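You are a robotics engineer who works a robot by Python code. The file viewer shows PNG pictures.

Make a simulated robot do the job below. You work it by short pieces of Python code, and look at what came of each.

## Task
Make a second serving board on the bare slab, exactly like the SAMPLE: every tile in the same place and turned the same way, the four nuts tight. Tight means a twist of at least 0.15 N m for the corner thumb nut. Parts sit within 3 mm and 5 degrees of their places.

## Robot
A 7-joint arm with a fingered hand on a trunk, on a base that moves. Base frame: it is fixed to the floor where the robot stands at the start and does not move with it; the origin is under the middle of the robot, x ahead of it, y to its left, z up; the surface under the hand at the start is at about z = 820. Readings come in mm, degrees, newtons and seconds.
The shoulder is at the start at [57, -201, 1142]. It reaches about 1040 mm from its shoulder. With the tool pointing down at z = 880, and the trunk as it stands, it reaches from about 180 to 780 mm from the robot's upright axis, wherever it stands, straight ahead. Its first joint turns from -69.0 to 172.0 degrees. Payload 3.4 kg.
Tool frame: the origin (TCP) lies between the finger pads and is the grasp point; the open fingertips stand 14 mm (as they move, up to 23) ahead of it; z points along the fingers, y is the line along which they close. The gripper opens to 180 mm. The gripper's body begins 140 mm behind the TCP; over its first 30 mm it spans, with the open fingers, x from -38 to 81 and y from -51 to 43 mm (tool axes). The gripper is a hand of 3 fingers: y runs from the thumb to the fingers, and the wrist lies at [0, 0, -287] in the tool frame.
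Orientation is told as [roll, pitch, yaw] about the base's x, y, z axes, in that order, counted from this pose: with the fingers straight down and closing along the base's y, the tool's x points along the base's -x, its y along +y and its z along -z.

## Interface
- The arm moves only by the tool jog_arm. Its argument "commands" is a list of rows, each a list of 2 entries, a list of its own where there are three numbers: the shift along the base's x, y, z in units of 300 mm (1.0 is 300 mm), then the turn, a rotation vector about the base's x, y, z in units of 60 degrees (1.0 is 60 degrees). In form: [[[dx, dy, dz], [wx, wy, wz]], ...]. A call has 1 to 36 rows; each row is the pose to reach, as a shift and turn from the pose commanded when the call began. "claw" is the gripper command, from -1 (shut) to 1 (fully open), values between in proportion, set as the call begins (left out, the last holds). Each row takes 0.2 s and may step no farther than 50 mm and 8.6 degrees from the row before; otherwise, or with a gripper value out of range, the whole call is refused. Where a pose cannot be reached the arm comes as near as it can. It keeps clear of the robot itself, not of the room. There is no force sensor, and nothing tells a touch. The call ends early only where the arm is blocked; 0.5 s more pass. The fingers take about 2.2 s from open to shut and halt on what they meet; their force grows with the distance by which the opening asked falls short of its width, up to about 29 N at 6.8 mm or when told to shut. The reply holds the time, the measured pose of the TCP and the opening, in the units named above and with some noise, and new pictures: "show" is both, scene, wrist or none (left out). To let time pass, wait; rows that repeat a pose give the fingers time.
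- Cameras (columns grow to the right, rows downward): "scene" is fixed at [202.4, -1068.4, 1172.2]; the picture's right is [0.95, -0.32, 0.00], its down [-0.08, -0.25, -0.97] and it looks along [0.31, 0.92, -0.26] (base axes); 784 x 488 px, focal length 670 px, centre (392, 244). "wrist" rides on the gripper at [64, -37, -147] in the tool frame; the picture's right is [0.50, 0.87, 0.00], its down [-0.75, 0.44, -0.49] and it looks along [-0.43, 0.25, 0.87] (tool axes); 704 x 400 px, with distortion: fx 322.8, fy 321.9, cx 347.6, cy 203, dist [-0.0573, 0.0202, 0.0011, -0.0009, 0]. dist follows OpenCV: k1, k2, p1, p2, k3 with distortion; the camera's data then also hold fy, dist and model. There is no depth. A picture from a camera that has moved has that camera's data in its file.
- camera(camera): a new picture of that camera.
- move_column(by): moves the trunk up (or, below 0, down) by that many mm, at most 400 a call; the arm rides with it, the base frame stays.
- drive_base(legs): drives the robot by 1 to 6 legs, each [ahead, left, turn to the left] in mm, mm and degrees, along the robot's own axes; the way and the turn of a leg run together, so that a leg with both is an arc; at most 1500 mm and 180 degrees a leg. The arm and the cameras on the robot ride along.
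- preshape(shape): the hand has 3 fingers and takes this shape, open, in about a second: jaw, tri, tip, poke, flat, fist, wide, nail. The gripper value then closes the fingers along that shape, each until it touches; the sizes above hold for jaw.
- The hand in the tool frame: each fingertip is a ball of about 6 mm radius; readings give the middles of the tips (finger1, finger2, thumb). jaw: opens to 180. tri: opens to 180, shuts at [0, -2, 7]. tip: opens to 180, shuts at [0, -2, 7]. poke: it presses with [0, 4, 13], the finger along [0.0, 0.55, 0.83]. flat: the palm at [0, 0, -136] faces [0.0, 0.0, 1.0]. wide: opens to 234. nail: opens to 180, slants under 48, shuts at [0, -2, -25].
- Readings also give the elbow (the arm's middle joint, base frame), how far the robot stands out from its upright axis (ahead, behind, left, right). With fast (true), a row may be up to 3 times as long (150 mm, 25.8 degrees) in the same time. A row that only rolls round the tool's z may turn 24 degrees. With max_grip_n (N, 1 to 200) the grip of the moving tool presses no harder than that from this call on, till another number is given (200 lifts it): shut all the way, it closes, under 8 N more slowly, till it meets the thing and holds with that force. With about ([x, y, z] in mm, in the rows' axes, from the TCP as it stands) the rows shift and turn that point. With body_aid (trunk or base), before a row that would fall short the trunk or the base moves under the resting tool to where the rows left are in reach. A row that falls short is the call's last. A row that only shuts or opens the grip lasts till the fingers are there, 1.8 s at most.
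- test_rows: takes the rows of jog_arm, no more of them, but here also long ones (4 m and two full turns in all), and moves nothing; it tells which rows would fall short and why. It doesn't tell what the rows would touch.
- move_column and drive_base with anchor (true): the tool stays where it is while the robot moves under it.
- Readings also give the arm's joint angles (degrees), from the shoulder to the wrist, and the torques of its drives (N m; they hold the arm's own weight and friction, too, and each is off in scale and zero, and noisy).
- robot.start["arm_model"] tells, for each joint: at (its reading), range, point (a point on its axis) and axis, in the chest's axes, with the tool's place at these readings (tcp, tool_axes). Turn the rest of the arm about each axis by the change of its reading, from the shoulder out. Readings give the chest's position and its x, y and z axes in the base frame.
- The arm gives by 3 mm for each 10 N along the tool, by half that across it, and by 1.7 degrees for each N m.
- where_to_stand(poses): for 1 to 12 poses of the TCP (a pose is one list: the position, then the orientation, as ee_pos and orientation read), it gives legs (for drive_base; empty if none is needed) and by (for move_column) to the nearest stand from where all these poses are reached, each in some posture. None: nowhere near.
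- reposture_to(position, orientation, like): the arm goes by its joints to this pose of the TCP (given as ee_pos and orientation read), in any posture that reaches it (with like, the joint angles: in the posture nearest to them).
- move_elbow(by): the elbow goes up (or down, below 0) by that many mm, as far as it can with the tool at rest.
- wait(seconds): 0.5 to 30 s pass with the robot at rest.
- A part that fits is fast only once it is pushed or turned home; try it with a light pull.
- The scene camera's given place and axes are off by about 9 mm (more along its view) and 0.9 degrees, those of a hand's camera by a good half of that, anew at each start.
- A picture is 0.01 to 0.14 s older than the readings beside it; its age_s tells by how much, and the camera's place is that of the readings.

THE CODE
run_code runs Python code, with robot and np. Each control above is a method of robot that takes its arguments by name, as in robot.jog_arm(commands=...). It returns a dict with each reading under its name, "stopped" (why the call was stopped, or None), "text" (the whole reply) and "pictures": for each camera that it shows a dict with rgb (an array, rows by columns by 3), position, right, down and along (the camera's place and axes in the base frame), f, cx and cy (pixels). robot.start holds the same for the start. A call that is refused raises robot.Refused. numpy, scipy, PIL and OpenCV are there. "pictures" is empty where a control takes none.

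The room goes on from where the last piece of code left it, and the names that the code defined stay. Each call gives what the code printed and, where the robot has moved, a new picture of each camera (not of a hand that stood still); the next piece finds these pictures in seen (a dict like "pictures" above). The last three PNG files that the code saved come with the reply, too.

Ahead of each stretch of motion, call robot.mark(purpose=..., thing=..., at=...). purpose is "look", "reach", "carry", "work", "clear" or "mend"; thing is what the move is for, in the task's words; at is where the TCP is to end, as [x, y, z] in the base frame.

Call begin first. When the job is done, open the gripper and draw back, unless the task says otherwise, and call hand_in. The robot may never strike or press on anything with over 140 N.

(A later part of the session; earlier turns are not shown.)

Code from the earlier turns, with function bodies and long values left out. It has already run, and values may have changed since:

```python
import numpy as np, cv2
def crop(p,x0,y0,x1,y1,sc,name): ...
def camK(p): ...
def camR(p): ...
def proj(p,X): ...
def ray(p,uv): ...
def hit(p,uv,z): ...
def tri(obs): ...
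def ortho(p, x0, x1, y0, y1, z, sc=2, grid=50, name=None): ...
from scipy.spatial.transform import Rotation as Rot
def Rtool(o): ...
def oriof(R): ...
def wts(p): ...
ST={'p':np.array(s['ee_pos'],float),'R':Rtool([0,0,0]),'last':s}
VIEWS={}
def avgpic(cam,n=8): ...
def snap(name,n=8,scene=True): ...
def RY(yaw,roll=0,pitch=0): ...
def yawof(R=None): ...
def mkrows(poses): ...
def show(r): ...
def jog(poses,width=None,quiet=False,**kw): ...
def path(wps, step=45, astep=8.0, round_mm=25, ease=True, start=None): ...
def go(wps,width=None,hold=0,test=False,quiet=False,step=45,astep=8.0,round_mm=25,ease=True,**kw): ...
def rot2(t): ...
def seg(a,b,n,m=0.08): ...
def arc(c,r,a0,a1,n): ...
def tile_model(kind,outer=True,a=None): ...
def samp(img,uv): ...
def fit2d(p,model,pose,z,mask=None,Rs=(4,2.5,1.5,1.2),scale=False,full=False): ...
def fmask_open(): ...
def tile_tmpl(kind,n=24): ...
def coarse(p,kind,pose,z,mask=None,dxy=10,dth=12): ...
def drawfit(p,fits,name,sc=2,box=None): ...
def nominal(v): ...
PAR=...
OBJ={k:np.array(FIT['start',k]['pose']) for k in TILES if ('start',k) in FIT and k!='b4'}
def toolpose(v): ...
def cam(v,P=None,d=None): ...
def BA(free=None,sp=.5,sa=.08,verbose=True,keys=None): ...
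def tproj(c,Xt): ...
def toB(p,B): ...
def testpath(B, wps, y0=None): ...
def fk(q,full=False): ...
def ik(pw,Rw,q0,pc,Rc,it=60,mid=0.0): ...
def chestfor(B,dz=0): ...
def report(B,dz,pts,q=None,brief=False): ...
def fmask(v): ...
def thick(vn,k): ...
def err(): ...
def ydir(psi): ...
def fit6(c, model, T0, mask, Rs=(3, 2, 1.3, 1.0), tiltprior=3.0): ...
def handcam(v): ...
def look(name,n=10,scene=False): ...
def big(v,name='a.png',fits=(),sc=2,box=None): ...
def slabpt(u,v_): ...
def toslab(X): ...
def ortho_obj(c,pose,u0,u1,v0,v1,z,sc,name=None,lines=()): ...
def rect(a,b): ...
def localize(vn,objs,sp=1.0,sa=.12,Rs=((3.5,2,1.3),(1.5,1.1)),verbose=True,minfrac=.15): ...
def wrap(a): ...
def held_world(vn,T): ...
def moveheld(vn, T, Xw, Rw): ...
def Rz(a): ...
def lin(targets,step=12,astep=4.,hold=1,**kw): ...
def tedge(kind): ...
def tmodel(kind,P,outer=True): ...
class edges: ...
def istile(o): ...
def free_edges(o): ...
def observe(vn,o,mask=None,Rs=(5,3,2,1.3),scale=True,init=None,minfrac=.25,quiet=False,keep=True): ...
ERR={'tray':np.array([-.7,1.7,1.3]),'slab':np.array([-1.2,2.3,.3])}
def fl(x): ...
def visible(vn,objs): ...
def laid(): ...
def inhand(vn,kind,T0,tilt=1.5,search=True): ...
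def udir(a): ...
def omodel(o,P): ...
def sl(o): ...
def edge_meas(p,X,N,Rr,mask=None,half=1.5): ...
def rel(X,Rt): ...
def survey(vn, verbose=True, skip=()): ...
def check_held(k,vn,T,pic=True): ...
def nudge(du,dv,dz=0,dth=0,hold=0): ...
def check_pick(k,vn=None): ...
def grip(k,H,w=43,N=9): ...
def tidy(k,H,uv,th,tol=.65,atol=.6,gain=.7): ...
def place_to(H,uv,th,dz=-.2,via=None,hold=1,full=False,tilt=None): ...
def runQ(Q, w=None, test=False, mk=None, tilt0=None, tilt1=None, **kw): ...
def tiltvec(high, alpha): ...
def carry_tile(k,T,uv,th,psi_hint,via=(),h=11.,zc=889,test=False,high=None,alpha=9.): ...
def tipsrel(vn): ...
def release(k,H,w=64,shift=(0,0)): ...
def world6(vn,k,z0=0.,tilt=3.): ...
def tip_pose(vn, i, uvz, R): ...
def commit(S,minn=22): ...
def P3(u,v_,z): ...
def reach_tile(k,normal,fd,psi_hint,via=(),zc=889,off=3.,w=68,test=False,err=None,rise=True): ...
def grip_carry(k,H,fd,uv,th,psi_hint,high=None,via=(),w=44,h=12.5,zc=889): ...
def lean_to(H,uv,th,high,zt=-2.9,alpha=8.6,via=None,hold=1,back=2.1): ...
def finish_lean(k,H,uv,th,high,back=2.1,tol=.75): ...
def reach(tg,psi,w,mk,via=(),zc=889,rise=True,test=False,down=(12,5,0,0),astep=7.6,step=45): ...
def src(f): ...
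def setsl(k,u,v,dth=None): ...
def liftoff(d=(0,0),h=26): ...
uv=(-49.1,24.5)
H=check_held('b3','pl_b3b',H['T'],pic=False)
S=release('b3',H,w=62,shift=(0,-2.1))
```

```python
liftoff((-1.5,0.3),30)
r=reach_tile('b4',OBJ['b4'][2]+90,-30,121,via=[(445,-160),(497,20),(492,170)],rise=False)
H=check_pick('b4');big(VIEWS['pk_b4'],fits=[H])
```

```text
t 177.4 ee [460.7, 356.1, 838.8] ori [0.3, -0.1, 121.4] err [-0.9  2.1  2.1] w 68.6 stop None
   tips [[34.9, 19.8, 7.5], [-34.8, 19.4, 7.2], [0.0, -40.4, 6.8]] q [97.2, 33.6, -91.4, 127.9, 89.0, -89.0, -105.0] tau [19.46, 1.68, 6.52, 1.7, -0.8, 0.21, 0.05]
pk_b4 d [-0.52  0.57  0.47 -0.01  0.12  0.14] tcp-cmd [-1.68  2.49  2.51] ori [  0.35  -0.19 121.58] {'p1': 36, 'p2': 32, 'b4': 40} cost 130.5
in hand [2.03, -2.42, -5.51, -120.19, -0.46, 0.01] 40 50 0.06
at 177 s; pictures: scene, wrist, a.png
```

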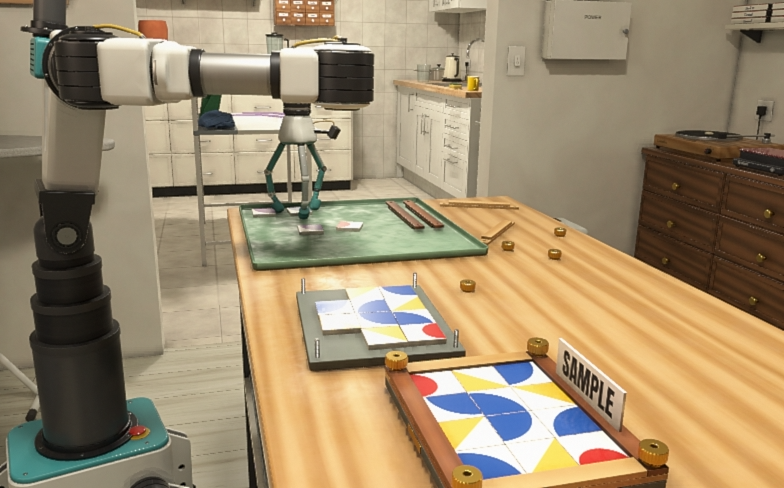

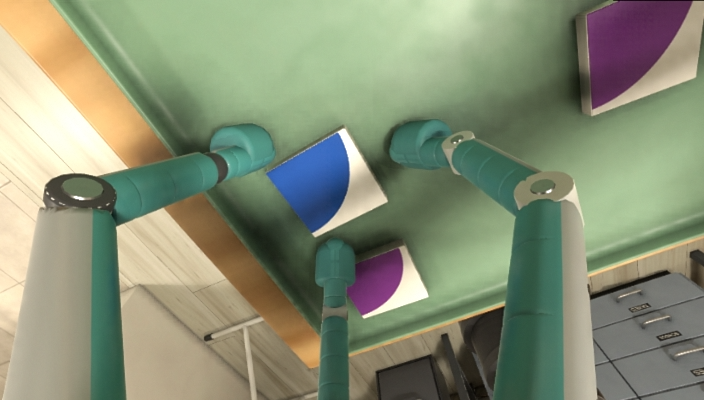

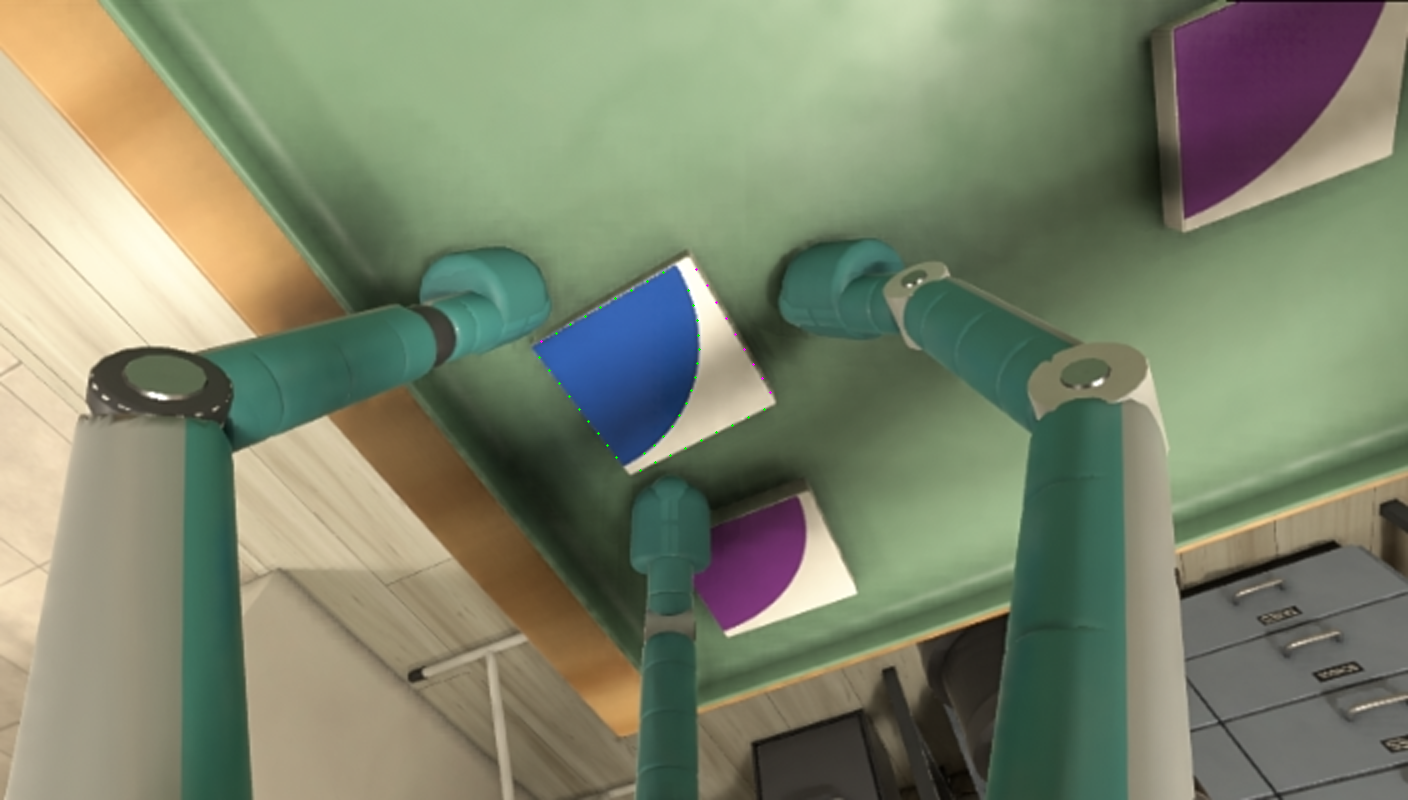

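```python
ERR['slab']=np.array([-2.5,2.3,1.0])
uv=(-48.4,-73.2)
H=grip_carry('b4',H,-30,(uv[0]-0.8,uv[1]-2.3),-90,23,high=90,via=[(492,170),(497,20),(440,-170)])
```

```text
t 178.6 ee [460.7, 356.1, 838.8] ori [0.3, -0.1, 121.4] err [-0.9  2.1  2.1] w 50.7 stop None
   tips [[22.6, 12.4, 6.1], [-27.1, 16.4, 7.2], [0.3, -30.7, 7.1]] q [97.2, 33.6, -91.4, 127.9, 89.0, -89.0, -104.9] tau [20.18, 1.04, 6.64, 1.49, -0.64, 0.16, 0.06]
in hand [1.81, -0.42, -4.97, -118.35, -0.78, -0.23] 33 50 0.04
pad depth [2.5 3.2 2.4]
t 183.8 ee [378.8, -354.8, 862.3] ori [7.8, -4.2, 23.1] err [-2.5  2.1  2.6] w 49.7 stop None
   tips [[22.3, 12.7, 7.5], [-27.8, 15.8, 7.1], [-0.3, -32.6, 6.5]] q [103.5, 117.5, -89.6, 102.9, 97.1, -95.7, -115.1] tau [-0.87, -2.22, 7.19, 1.96, -0.46, 0.11, -0.03]
hp_b4 d [ 0.35  0.69 -0.62  0.08 -0.16 -0.06] tcp-cmd [-2.3   2.6   1.91] ori [ 7.84 -4.46 23.06] {'slab': 73, 'b2': 14, 'b6': 18, 'b1': 8, 'y2': 24, 'y4': 30, 'y1': 28, 'b5': 29, 'r1': 23, 'y3': 18, 'b3': 32} cost 121.0
    b6 [49.2, 71.5, 0.2] n18 | y2 [1.6, -74.7, 1.3] n24 | y4 [0.6, 71.5, -0.3] n30 | y1 [48.9, 22.9, -0.3] n28 | b5 [49.7, -24.9, 0.4] n29 | r1 [50.1, -72.8, 0.0] n23 | y3 [-46.8, -23.8, -0.4] n18 | b3 [-47.3, 25.7, 0.0] n32
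in hand [2.71, -1.33, -5.83, -119.38, -0.94, -1.1] 33 50 0.09
held at [-48.81 -75.46  12.93 -89.45] tilt [-2.38 -8.49]
tip bottoms (u,v,z-zl) [[-77.5, -75.5, 5.2], [-35.6, -48.2, 10.0], [-35.3, -103.3, 1.8]]
at 184 s; pictures: scene, wrist, a.png
```

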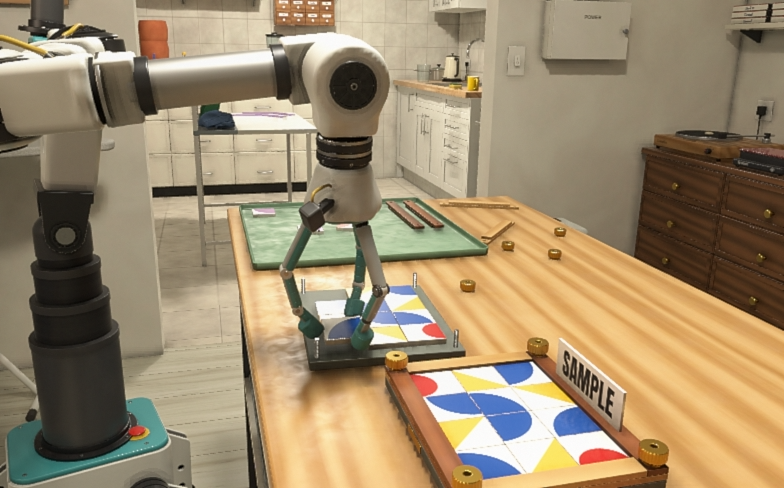

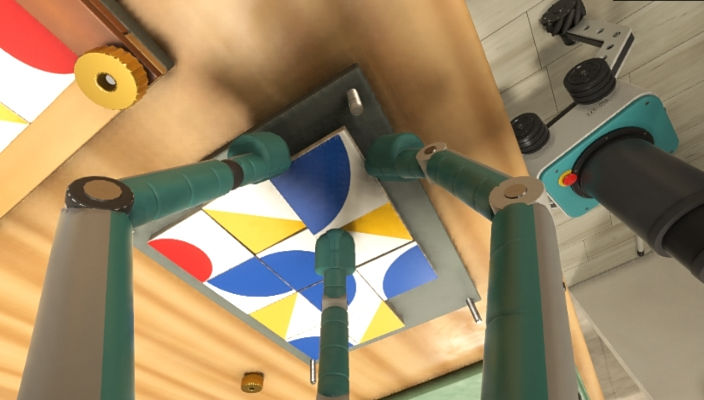

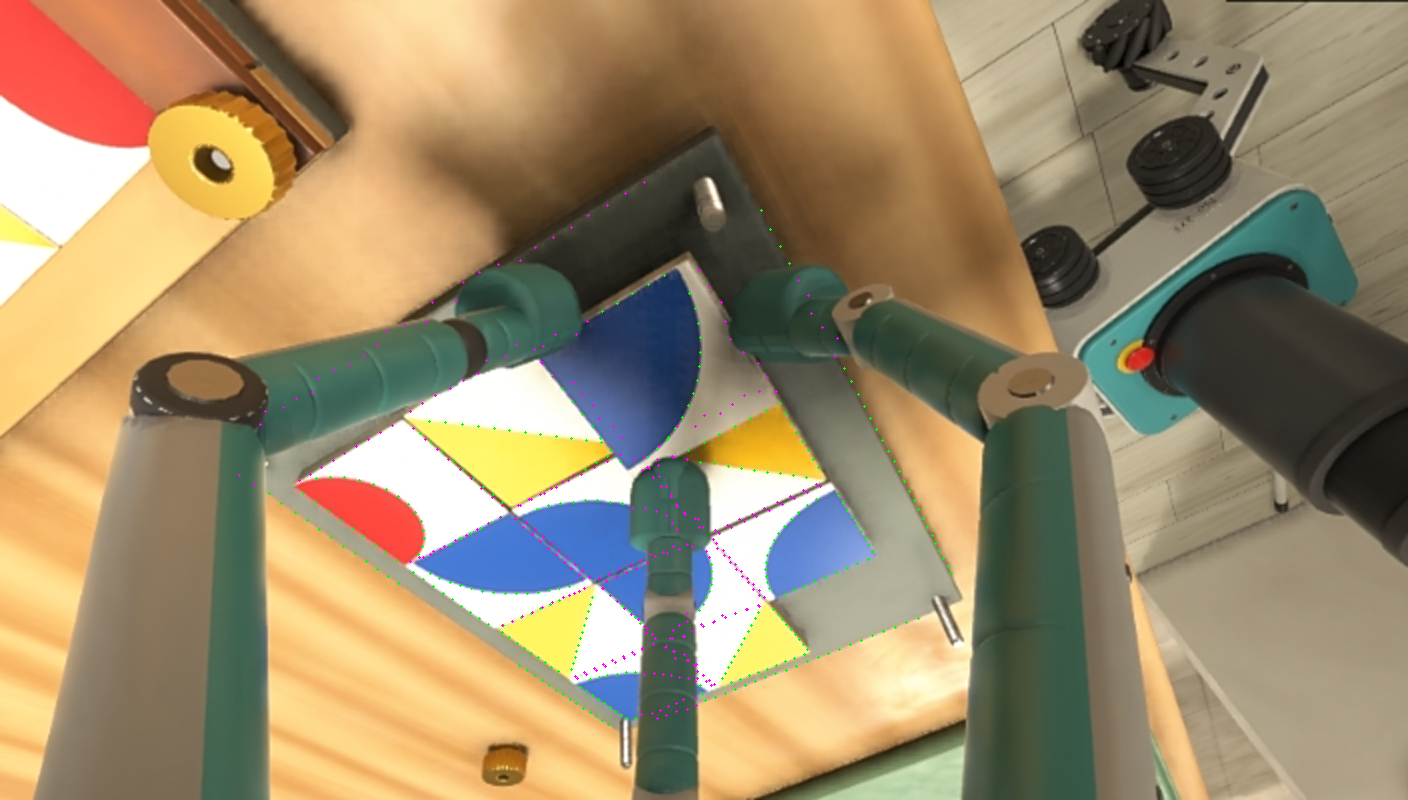

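```python
uv=(-48.6,-73.1)
r=lean_to(H,uv,-90,90,via=np.array([-0.5,-0.4,3.5]),back=1.7)
H=check_held('b4','pl_b4',H['T']);tipsrel('pl_b4');e=finish_lean('b4',H,uv,-90,90,back=1.7)
```

```text
z0 4.6 tips [-2.1  1.2 -7. ] aim [-48.6 -74.8]
t 184.6 ee [381.5, -354.5, 853.7] ori [8.5, -3.1, 23.1] err [-0.3  1.7  2.2] w 49.7 stop None
   tips [[22.3, 12.7, 7.5], [-27.8, 15.8, 7.1], [-0.3, -32.6, 6.5]] q [102.8, 116.4, -90.7, 102.0, 97.2, -95.4, -114.8] tau [-0.37, -1.65, 6.97, 0.83, -0.45, 0.09, -0.13]
pl_b4 d [-0.96  1.56 -0.71  0.03 -0.1  -0.07] tcp-cmd [-1.5   3.27  1.58] ori [ 8.52 -3.19 23.04] {'slab': 71, 'b2': 15, 'b6': 17, 'b1': 8, 'y2': 27, 'y4': 30, 'y1': 28, 'b5': 29, 'r1': 23, 'y3': 17, 'b3': 32} cost 108.3
    b2 [0.6, 23.3, 0.3] n15 | b6 [49.2, 71.4, 0.3] n17 | y2 [1.6, -74.8, 1.3] n27 | y4 [0.6, 71.4, -0.3] n30 | y1 [48.9, 22.9, -0.3] n28 | b5 [49.7, -24.9, 0.4] n29 | r1 [50.1, -72.9, 0.1] n23 | y3 [-46.8, -23.8, -0.5] n17 | b3 [-47.4, 25.7, -0.0] n32
in hand [2.53, -1.43, -5.3, -119.33, -1.39, -0.67] 33 50 0.07
held at [-47.98 -74.27   4.75 -89.59] tilt [-0.75 -8.05]
tip bottoms (u,v,z-zl) [[-76.6, -74.1, -2.7], [-34.6, -46.8, 0.9], [-34.5, -101.9, -7.2]]
left [-0.62 -0.53 -0.41]
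at 185 s; pictures: scene, wrist, a.png
```

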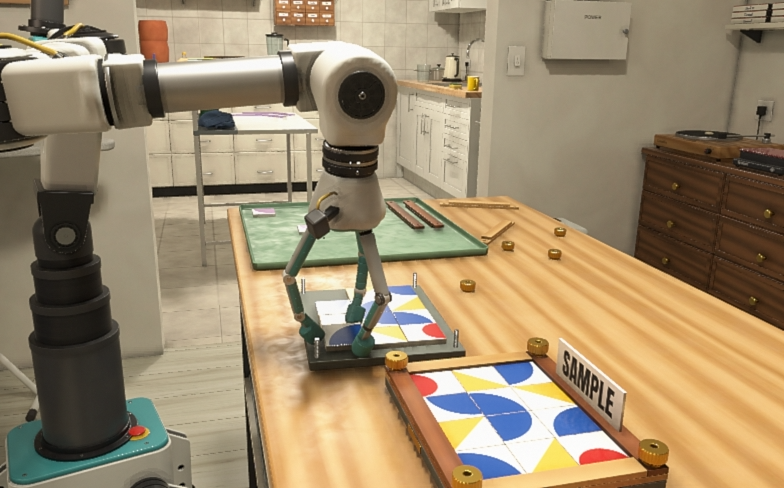

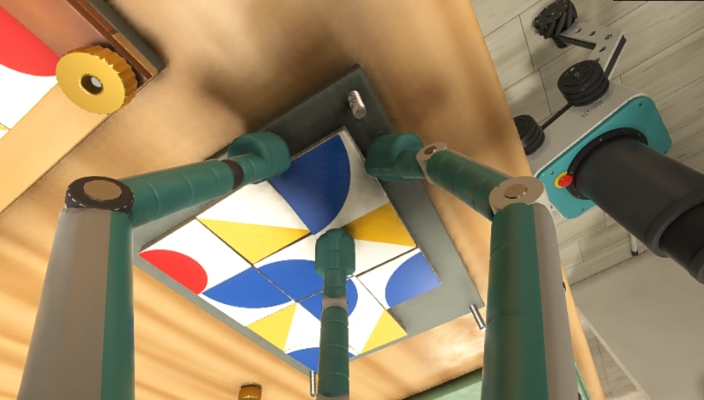

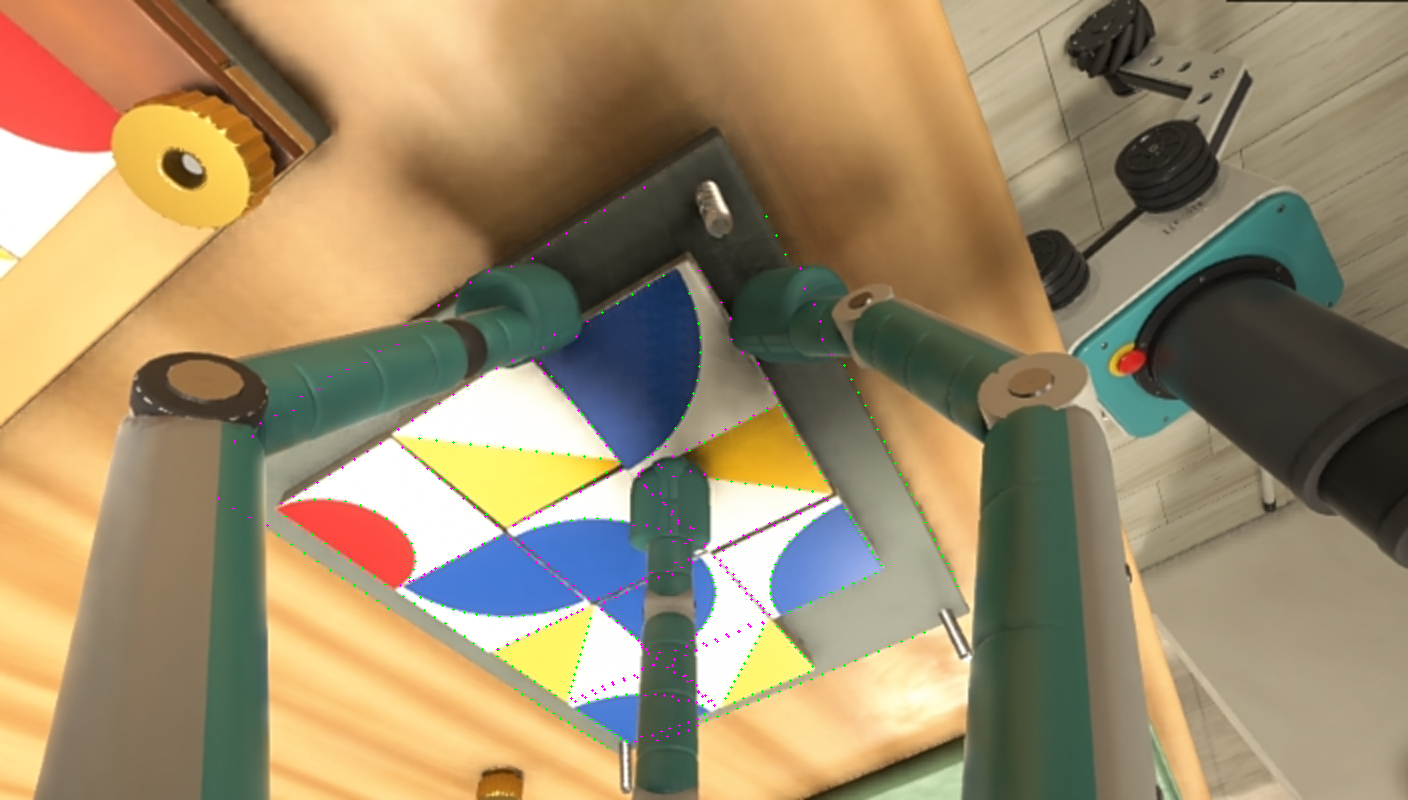

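```python
S=release('b4',H,w=62,shift=(0,1.4))
```

```text
t 186.0 ee [379.2, -353.8, 854.3] ori [8.4, -3.1, 23.1] err [-2.6  2.4  2.8] w 63.3 stop None
   tips [[31.5, 17.7, 6.1], [-31.8, 19.2, 6.7], [0.2, -38.4, 7.2]] q [102.7, 116.5, -90.7, 102.0, 97.1, -95.3, -114.9] tau [-0.57, -0.36, 6.66, 1.49, -0.85, 0.36, 0.02]
rl_b4 d [ 0.58  0.62 -0.95  0.07  0.   -0.03] tcp-cmd [-2.11  3.12  1.85] ori [ 8.49 -3.18 23.06] {'slab': 74, 'b2': 15, 'b6': 18, 'b1': 8, 'y2': 27, 'y4': 30, 'y1': 28, 'b5': 29, 'r1': 23, 'y3': 25, 'b3': 32} cost 124.3
    b2 [0.6, 23.3, 0.3] n15 | b6 [49.2, 71.4, 0.3] n18 | y2 [1.6, -74.8, 1.3] n27 | y4 [0.5, 71.4, -0.3] n30 | y1 [48.9, 22.9, -0.4] n28 | b5 [49.8, -24.9, 0.5] n29 | r1 [50.1, -72.9, 0.0] n23 | y3 [-46.8, -24.0, -0.5] n25 | b3 [-47.4, 25.6, 0.0] n32 | b4 [-47.8, -72.7, -0.2] n31
at 186 s; pictures: scene, wrist, b.png
```

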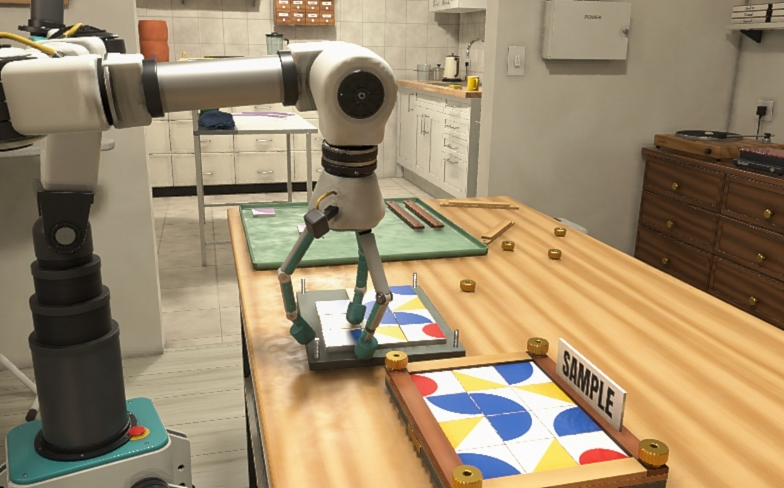

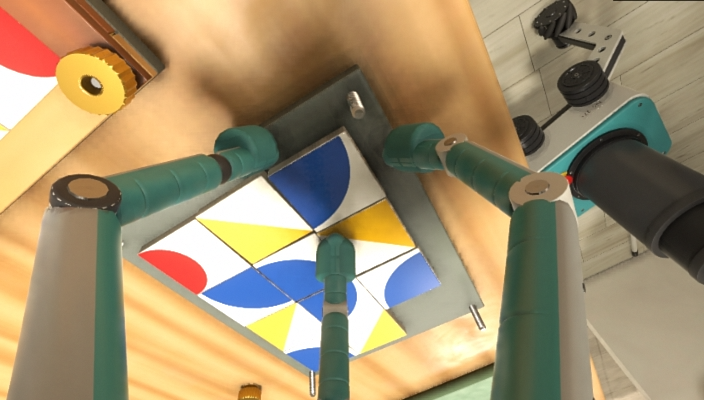

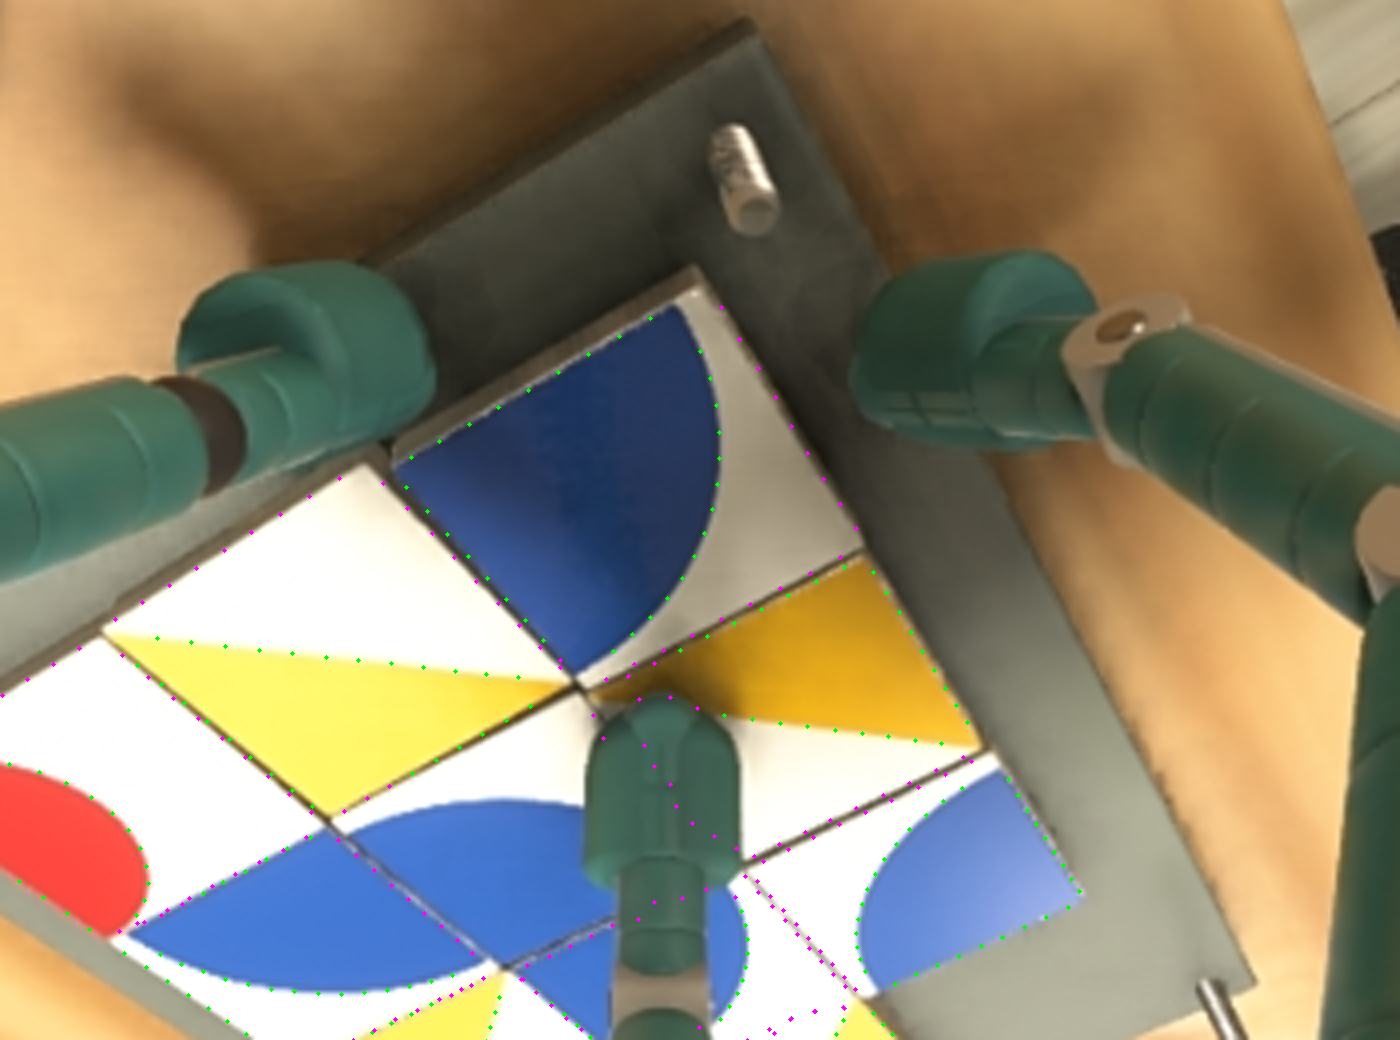

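```python
commit(S,17)
def tipP(vn,t,uvz,R):
    v=VIEWS[vn];c=cam(v);e=c['tcp']-v['cmd'][0]
    return np.r_[slabpt(uvz[0],uvz[1]),PAR['zl']+uvz[2]+6]-R@np.asarray(t,float)-e,R
tipsrel('rl_b4')
Rp=Rot.from_rotvec(tiltvec(120,11)).as_matrix()@RY(ST['yaw'])
t=np.array([0,-37.8,7.])
tg=[tipP('rl_b4',t,q,Rp) for q in [(-30,-109.5,-6.3),(-5,-109,-6.3),(-3,-106.5,-6.3),(-3,-104.5,-6.3),(-3,-102.8,-6.3)]]
robot.mark(purpose='work',thing='tiles',at=fl(tg[-1][0]))
r=lin(tg,step=9,astep=4,hold=1)
v=look('push1',10);F,S=survey('push1');tipsrel('push1');big(v,fits=list(S.values()))
```

```text
tip bottoms (u,v,z-zl) [[-87.6, -74.8, -0.8], [-33.4, -42.2, 2.3], [-32.6, -107.2, -8.5]]
t 188.1 ee [413.2, -353.9, 856.2] ori [11.2, 0.2, 23.0] err [0.5 2.2 1.3] w 62.0 stop None
   tips [[31.8, 19.8, 6.9], [-31.8, 19.2, 6.7], [0.1, -36.7, 6.8]] q [101.1, 108.7, -89.9, 94.0, 98.8, -98.5, -114.4] tau [1.92, -0.39, 6.89, 1.59, -0.36, 0.17, -0.02]
push1 d [-1.38  0.08 -0.12  0.06 -0.14 -0.12] tcp-cmd [-1.25  2.2   1.3 ] ori [ 1.125e+01 -2.000e-02  2.290e+01] {'slab': 74, 'b2': 18, 'b6': 16, 'b1': 11, 'y2': 27, 'y4': 21, 'y1': 26, 'b5': 29, 'r1': 23, 'y3': 24, 'b3': 32, 'b4': 30} cost 281.0
    b2 [0.7, 23.6, -0.0] n18 | b6 [49.5, 71.1, 0.8] n16 | y2 [1.5, -73.4, 0.7] n27 | y4 [-0.1, 70.9, 0.1] n21 | y1 [48.9, 22.6, 0.3] n26 | b5 [49.8, -25.0, 0.4] n29 | r1 [50.1, -73.1, 0.1] n23 | y3 [-46.8, -24.2, -0.3] n24 | b3 [-47.4, 25.6, 0.1] n32 | b4 [-47.9, -72.8, -0.1] n30
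tip bottoms (u,v,z-zl) [[-57.5, -70.1, 4.3], [-1.9, -39.3, 4.4], [-2.7, -102.7, -6.6]]
at 188 s; pictures: scene, wrist, a.png
```

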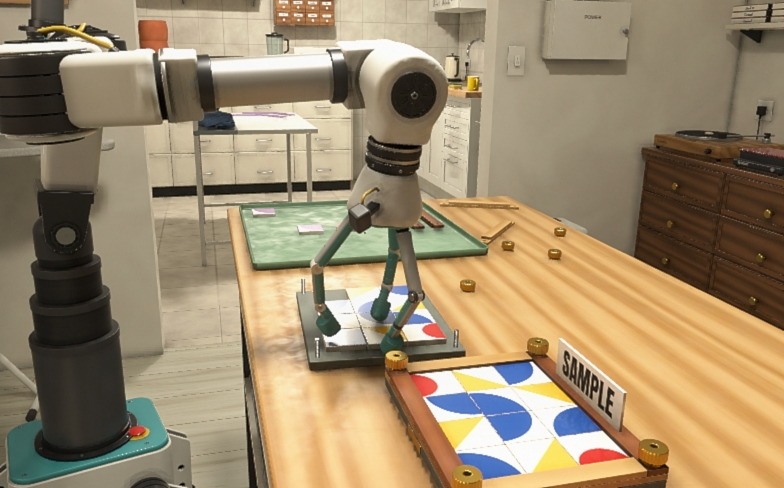

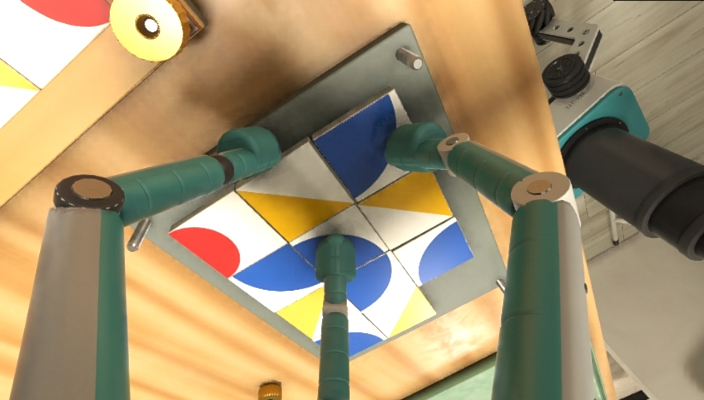

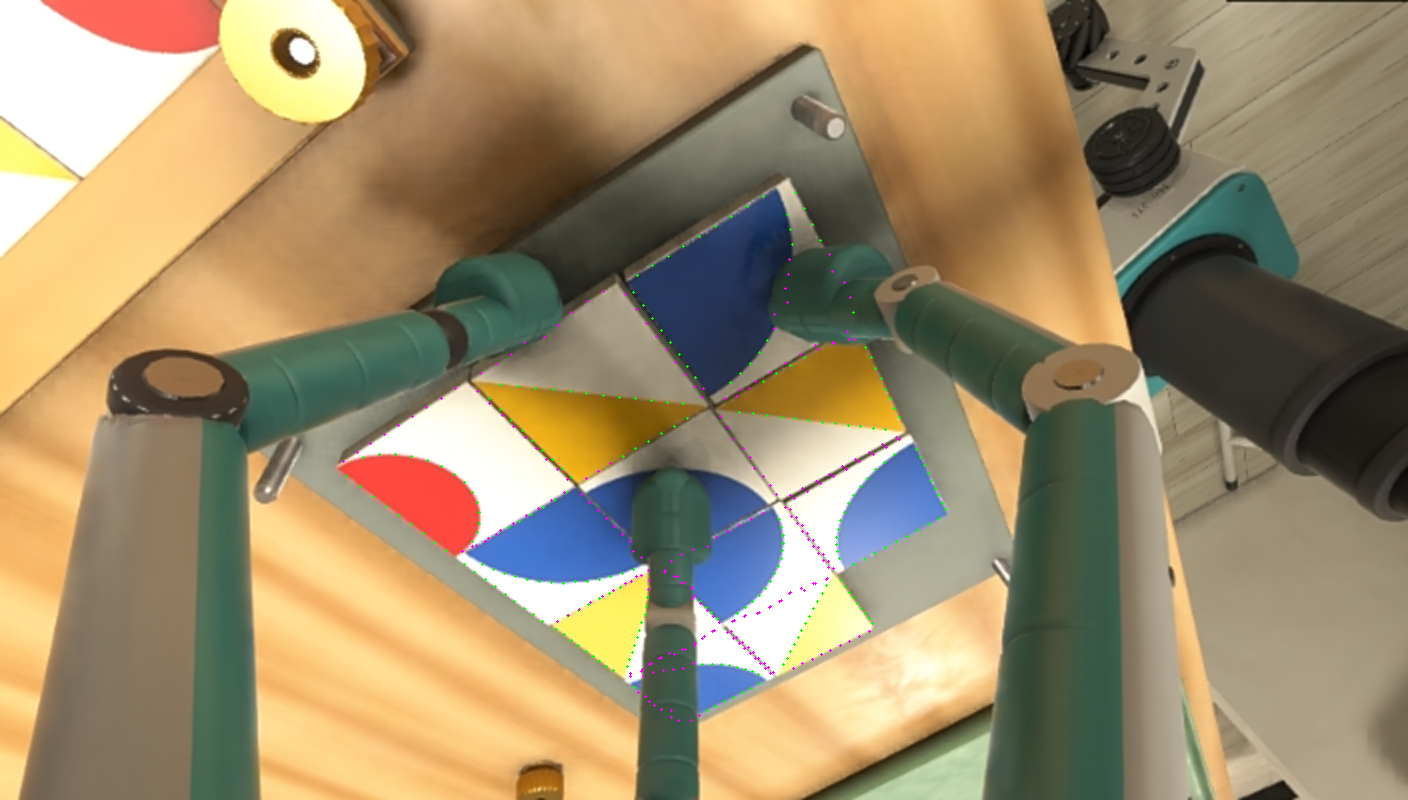

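```python
def resurvey(vn,skip):
    VIEWS[vn]['d']=np.zeros(6);F,S=survey(vn,skip=skip);return S
S=resurvey('push1',('y2','b1','b2','y4','b6'));tipsrel('push1')
c=cam(VIEWS['push1'])
GL=[((u,-97),(u,97)) for u in (-72.75,72.75)]+[((-72.75,v),(72.75,v)) for v in (-97,97)]
ortho_obj(c,OBJ['slab'],-100,100,-120,120,843,5,'b.png',GL);
```

```text
push1 d [-1.28  0.21 -0.05  0.01 -0.08 -0.09] tcp-cmd [-1.15  2.33  1.37] ori [11.22  0.06 22.93] {'slab': 73, 'y1': 26, 'b5': 29, 'r1': 23, 'y3': 24, 'b3': 32, 'b4': 30} cost 37.6
    b2 [0.7, 23.6, -0.0] n18 | b6 [49.4, 71.0, 0.7] n16 | y2 [1.6, -73.3, 0.7] n27 | y4 [-0.1, 71.0, 0.1] n21 | y1 [48.9, 22.7, 0.3] n26 | b5 [49.7, -24.9, 0.5] n29 | r1 [50.2, -73.0, 0.2] n23 | y3 [-46.8, -24.0, -0.3] n24 | b3 [-47.4, 25.7, 0.0] n32 | b4 [-47.8, -72.7, -0.1] n30
tip bottoms (u,v,z-zl) [[-57.5, -69.9, 4.4], [-1.8, -39.2, 4.4], [-2.6, -102.6, -6.5]]
at 188 s; pictures: b.png
```

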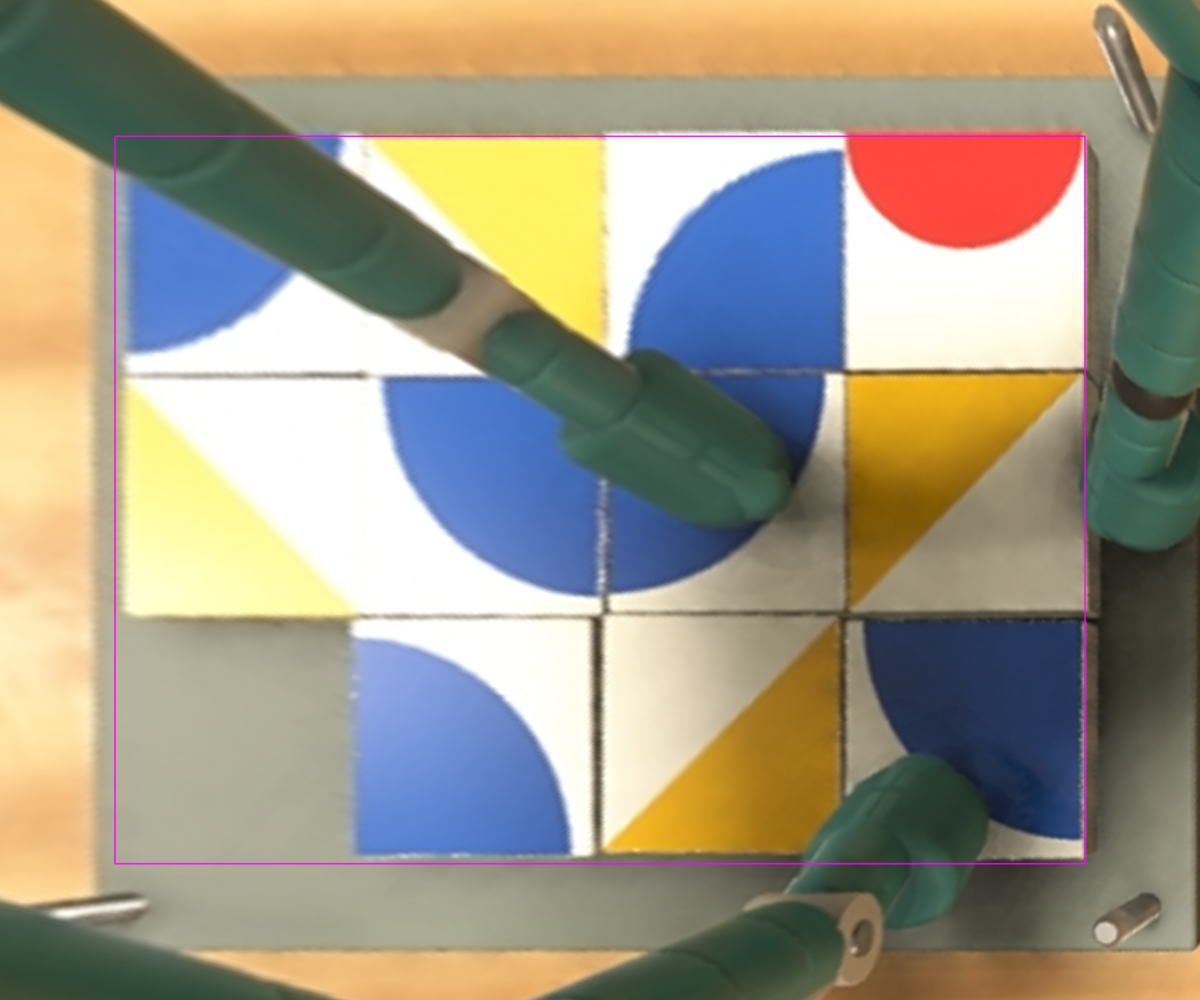

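```python
t=np.array([0,-37.3,7.])
tg=[tipP('push1',t,q,Rp) for q in [(-1,-101.0,-6.4),(-1,-101.0,-6.4)]]
p1=tg[0][0]
def sv(du,dv,dz=0): return np.r_[rot2(OBJ['slab'][2])@[du,dv],dz]
P=[p1,p1,p1+sv(2,-4),p1+sv(14,-6),p1+sv(28,-6),p1+sv(42,-6),p1+sv(50,-5),p1+sv(51,-2.5),p1+sv(51,-.4),p1+sv(51,-.4)]
print(p1-ST['p'])
robot.mark(purpose='work',thing='tiles',at=fl(P[-1]))
r=jog([(p,Rp) for p in P])
v=look('push2',10);F,S=survey('push2',skip=('y2','b1','b2','y4','b6','r1','b5','y1'));tipsrel('push2')
c=cam(v);ortho_obj(c,OBJ['slab'],-100,100,-120,120,843,5,'b.png',GL);
```

```text
[1.42503237 1.90539754 0.28592554]
t 190.3 ee [464.1, -359.6, 856.6] ori [11.4, 0.2, 22.9] err [-0.7  0.8  1.4] w 62.1 stop None
   tips [[31.8, 19.8, 6.9], [-31.8, 19.2, 6.7], [0.1, -36.7, 6.8]] q [99.9, 100.6, -89.5, 84.8, 98.9, -98.0, -115.6] tau [5.14, -0.84, 7.34, 1.74, -0.38, 0.19, 0.05]
push2 d [-0.42  0.91  0.04 -0.13 -0.23 -0.08] tcp-cmd [-1.27  1.74  1.37] ori [11.14 -0.   22.88] {'slab': 57, 'y3': 14, 'b3': 13, 'b4': 35} cost 28.1
    b2 [0.7, 24.1, -0.0] n22 | b6 [49.6, 72.1, -0.2] n32 | y2 [2.0, -71.9, 0.2] n19 | y4 [0.5, 72.2, 0.3] n25 | y1 [49.3, 24.3, -0.2] n21 | b5 [50.4, -24.3, -0.1] n18 | r1 [50.9, -71.8, 0.6] n23 | b4 [-47.8, -72.6, -0.2] n35
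tip bottoms (u,v,z-zl) [[-5.3, -68.8, 4.6], [50.4, -38.1, 4.7], [49.6, -101.5, -6.2]]
at 190 s; pictures: scene, wrist, b.png
```

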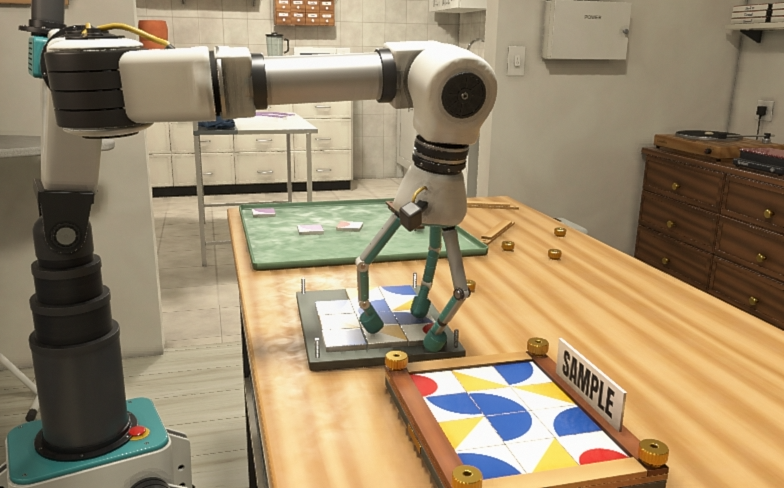

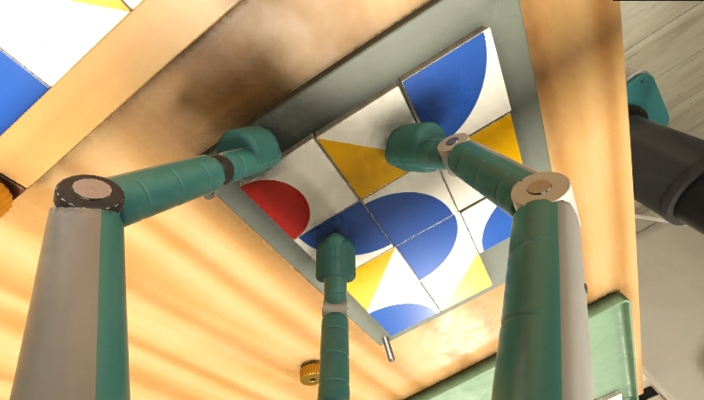

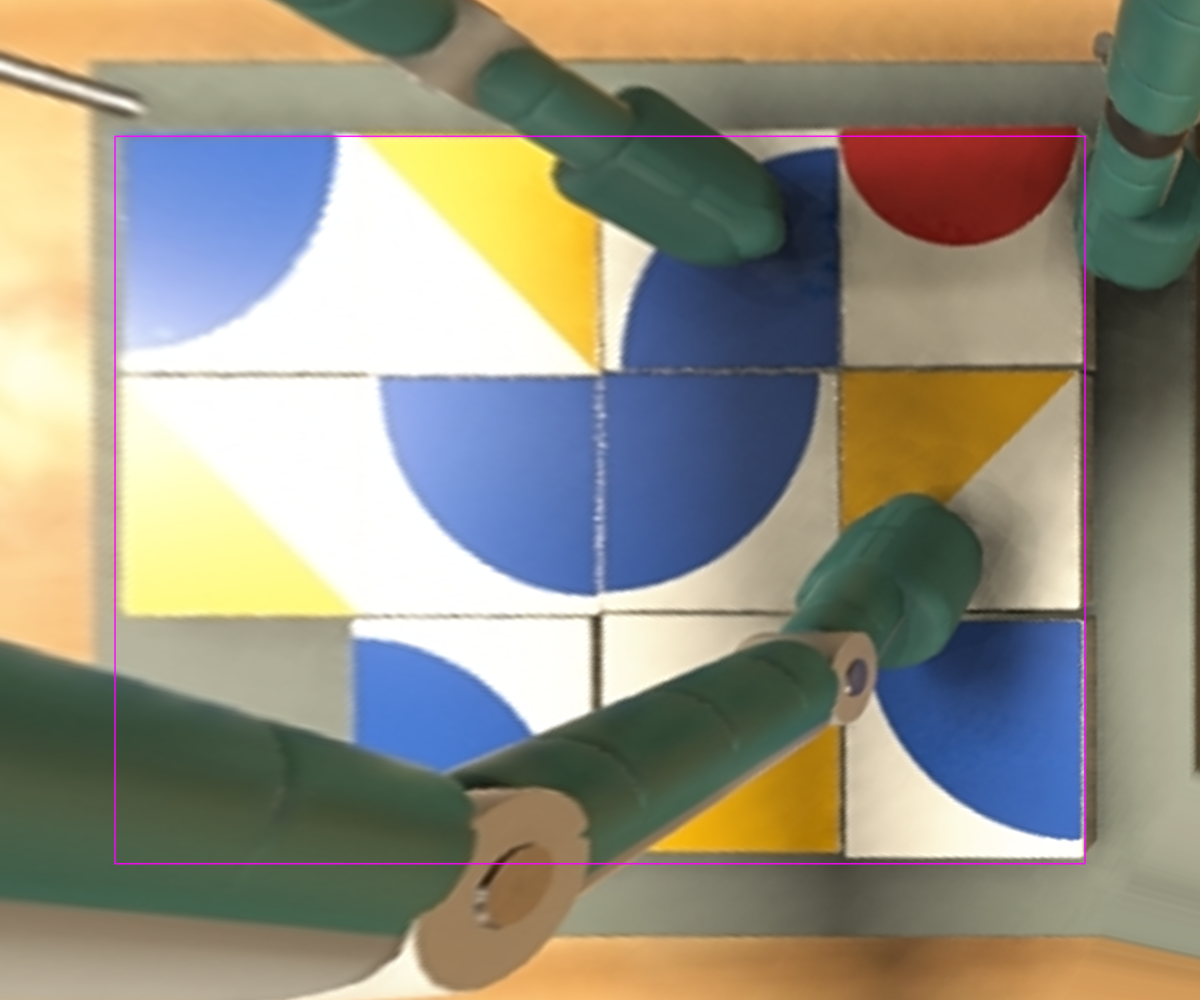

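```python
commit(S,17);setsl('b1',1.3,-24,0)
Rq=Rot.from_rotvec(tiltvec(180,11)).as_matrix()@RY(ST['yaw']);rr=37.25;tm=np.array([-.433*rr,-.25*rr,7])
p0=ST['p'].copy()
tg=[(p0+sv(0,-3,2),Rp),(p0+sv(2,-3,12),Rp)]+[tipP('push2',tm,q,Rq) for q in [(84.5,-44,5),(84.5,-44,-6.3),(80.5,-44,-6.3),(77.8,-44,-6.3)]]
robot.mark(purpose='work',thing='tiles',at=fl(tg[-1][0]))
r=lin(tg,step=9,astep=4,hold=1)
v=look('push3',10);F,S=survey('push3',skip=('y2','b1','r1','b5','y3','b4'));tipsrel('push3')
c=cam(v);ortho_obj(c,OBJ['slab'],-100,100,-120,120,843,5,'b.png',GL);
```

```text
t 193.3 ee [496.3, -334.2, 853.4] ori [5.7, 9.6, 23.4] err [0.3 2.2 1.7] w 62.2 stop None
   tips [[31.8, 19.8, 6.9], [-31.8, 19.2, 6.7], [0.1, -36.7, 6.8]] q [96.4, 93.5, -88.4, 87.5, 92.3, -101.4, -106.4] tau [7.71, 1.52, 6.97, 1.19, -0.51, -0.19, 0.07]
push3 d [-1.42  0.34  0.15  0.11 -0.18 -0.08] tcp-cmd [-1.37  2.64  1.83] ori [ 5.74  9.37 23.31] {'slab': 72, 'b2': 18, 'b6': 32, 'y4': 16, 'y1': 27, 'b3': 12} cost 66.9
    b2 [1.0, 24.1, -0.1] n18 | b6 [49.4, 72.3, 0.4] n32 | y2 [0.7, -72.7, 0.1] n27 | y4 [0.7, 72.1, -0.1] n16 | y1 [49.2, 24.4, 0.4] n27 | b5 [49.0, -23.7, 0.3] n26 | r1 [48.5, -71.7, 0.2] n19 | y3 [-47.2, -24.4, -0.5] n28 | b4 [-47.8, -72.8, -0.4] n23
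tip bottoms (u,v,z-zl) [[22.6, -41.3, 4.9], [77.3, -10.6, -5.3], [76.9, -74.9, -5.7]]
at 193 s; pictures: scene, wrist, b.png
```

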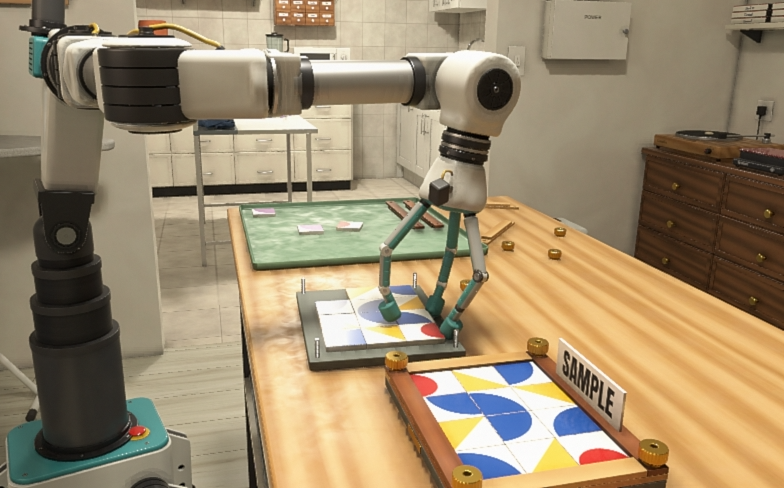

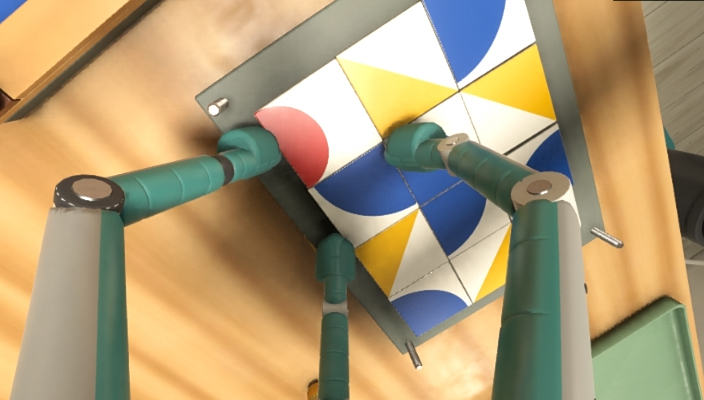

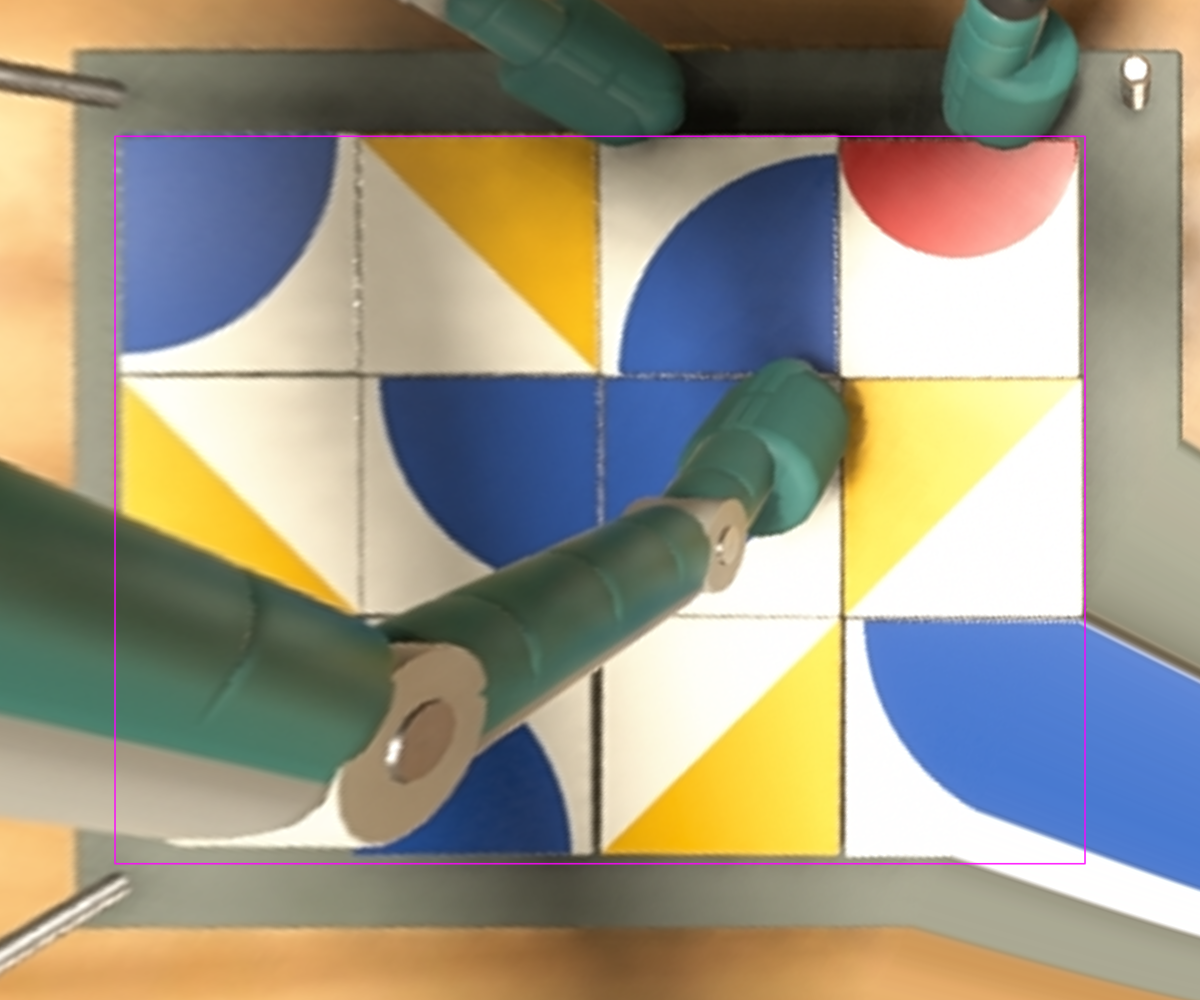

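```python
p1=ST['p']+sv(-1.0,0,-.4)
P=[p1,p1,p1+sv(4,1),p1+sv(6.5,10),p1+sv(7,28),p1+sv(7,48),p1+sv(7,68),p1+sv(7,82),p1+sv(5.5,86.5),p1+sv(3,87),p1+sv(.6,87),p1+sv(.6,87)]
robot.mark(purpose='work',thing='tiles',at=fl(P[-1]))
r=jog([(p,Rq) for p in P])
v=look('push4',10);F,S=survey('push4',skip=tuple(k for k in laid() if k not in('b4',)));tipsrel('push4')
c=cam(v);ortho_obj(c,OBJ['slab'],-100,100,-120,120,843,5,'b.png',GL);
```

```text
t 196.1 ee [505.9, -247.4, 853.1] ori [5.7, 9.6, 23.4] err [0.4 2.5 1.8] w 62.3 stop None
   tips [[31.8, 19.8, 6.9], [-33.4, 19.9, 7.1], [0.1, -36.7, 6.8]] q [94.7, 92.5, -86.4, 99.6, 95.0, -100.8, -93.0] tau [8.62, 3.17, 6.17, 1.45, -0.33, -0.17, -0.01]
push4 d [-0.39  0.44 -0.03  0.01  0.03  0.01] tcp-cmd [-0.15  2.95  1.87] ori [ 5.76  9.58 23.36] {'slab': 47} cost 1.7
    b2 [1.0, 24.5, -0.2] n18 | b6 [49.5, 72.6, 0.2] n27 | y4 [1.0, 72.3, -0.1] n17 | y1 [49.0, 24.6, -0.1] n25 | b5 [49.2, -23.1, 0.6] n15 | b3 [-47.1, 26.4, 0.2] n27
tip bottoms (u,v,z-zl) [[23.4, 46.1, 4.7], [79.0, 78.3, -6.3], [77.7, 12.5, -6.1]]
at 196 s; pictures: scene, wrist, b.png
```

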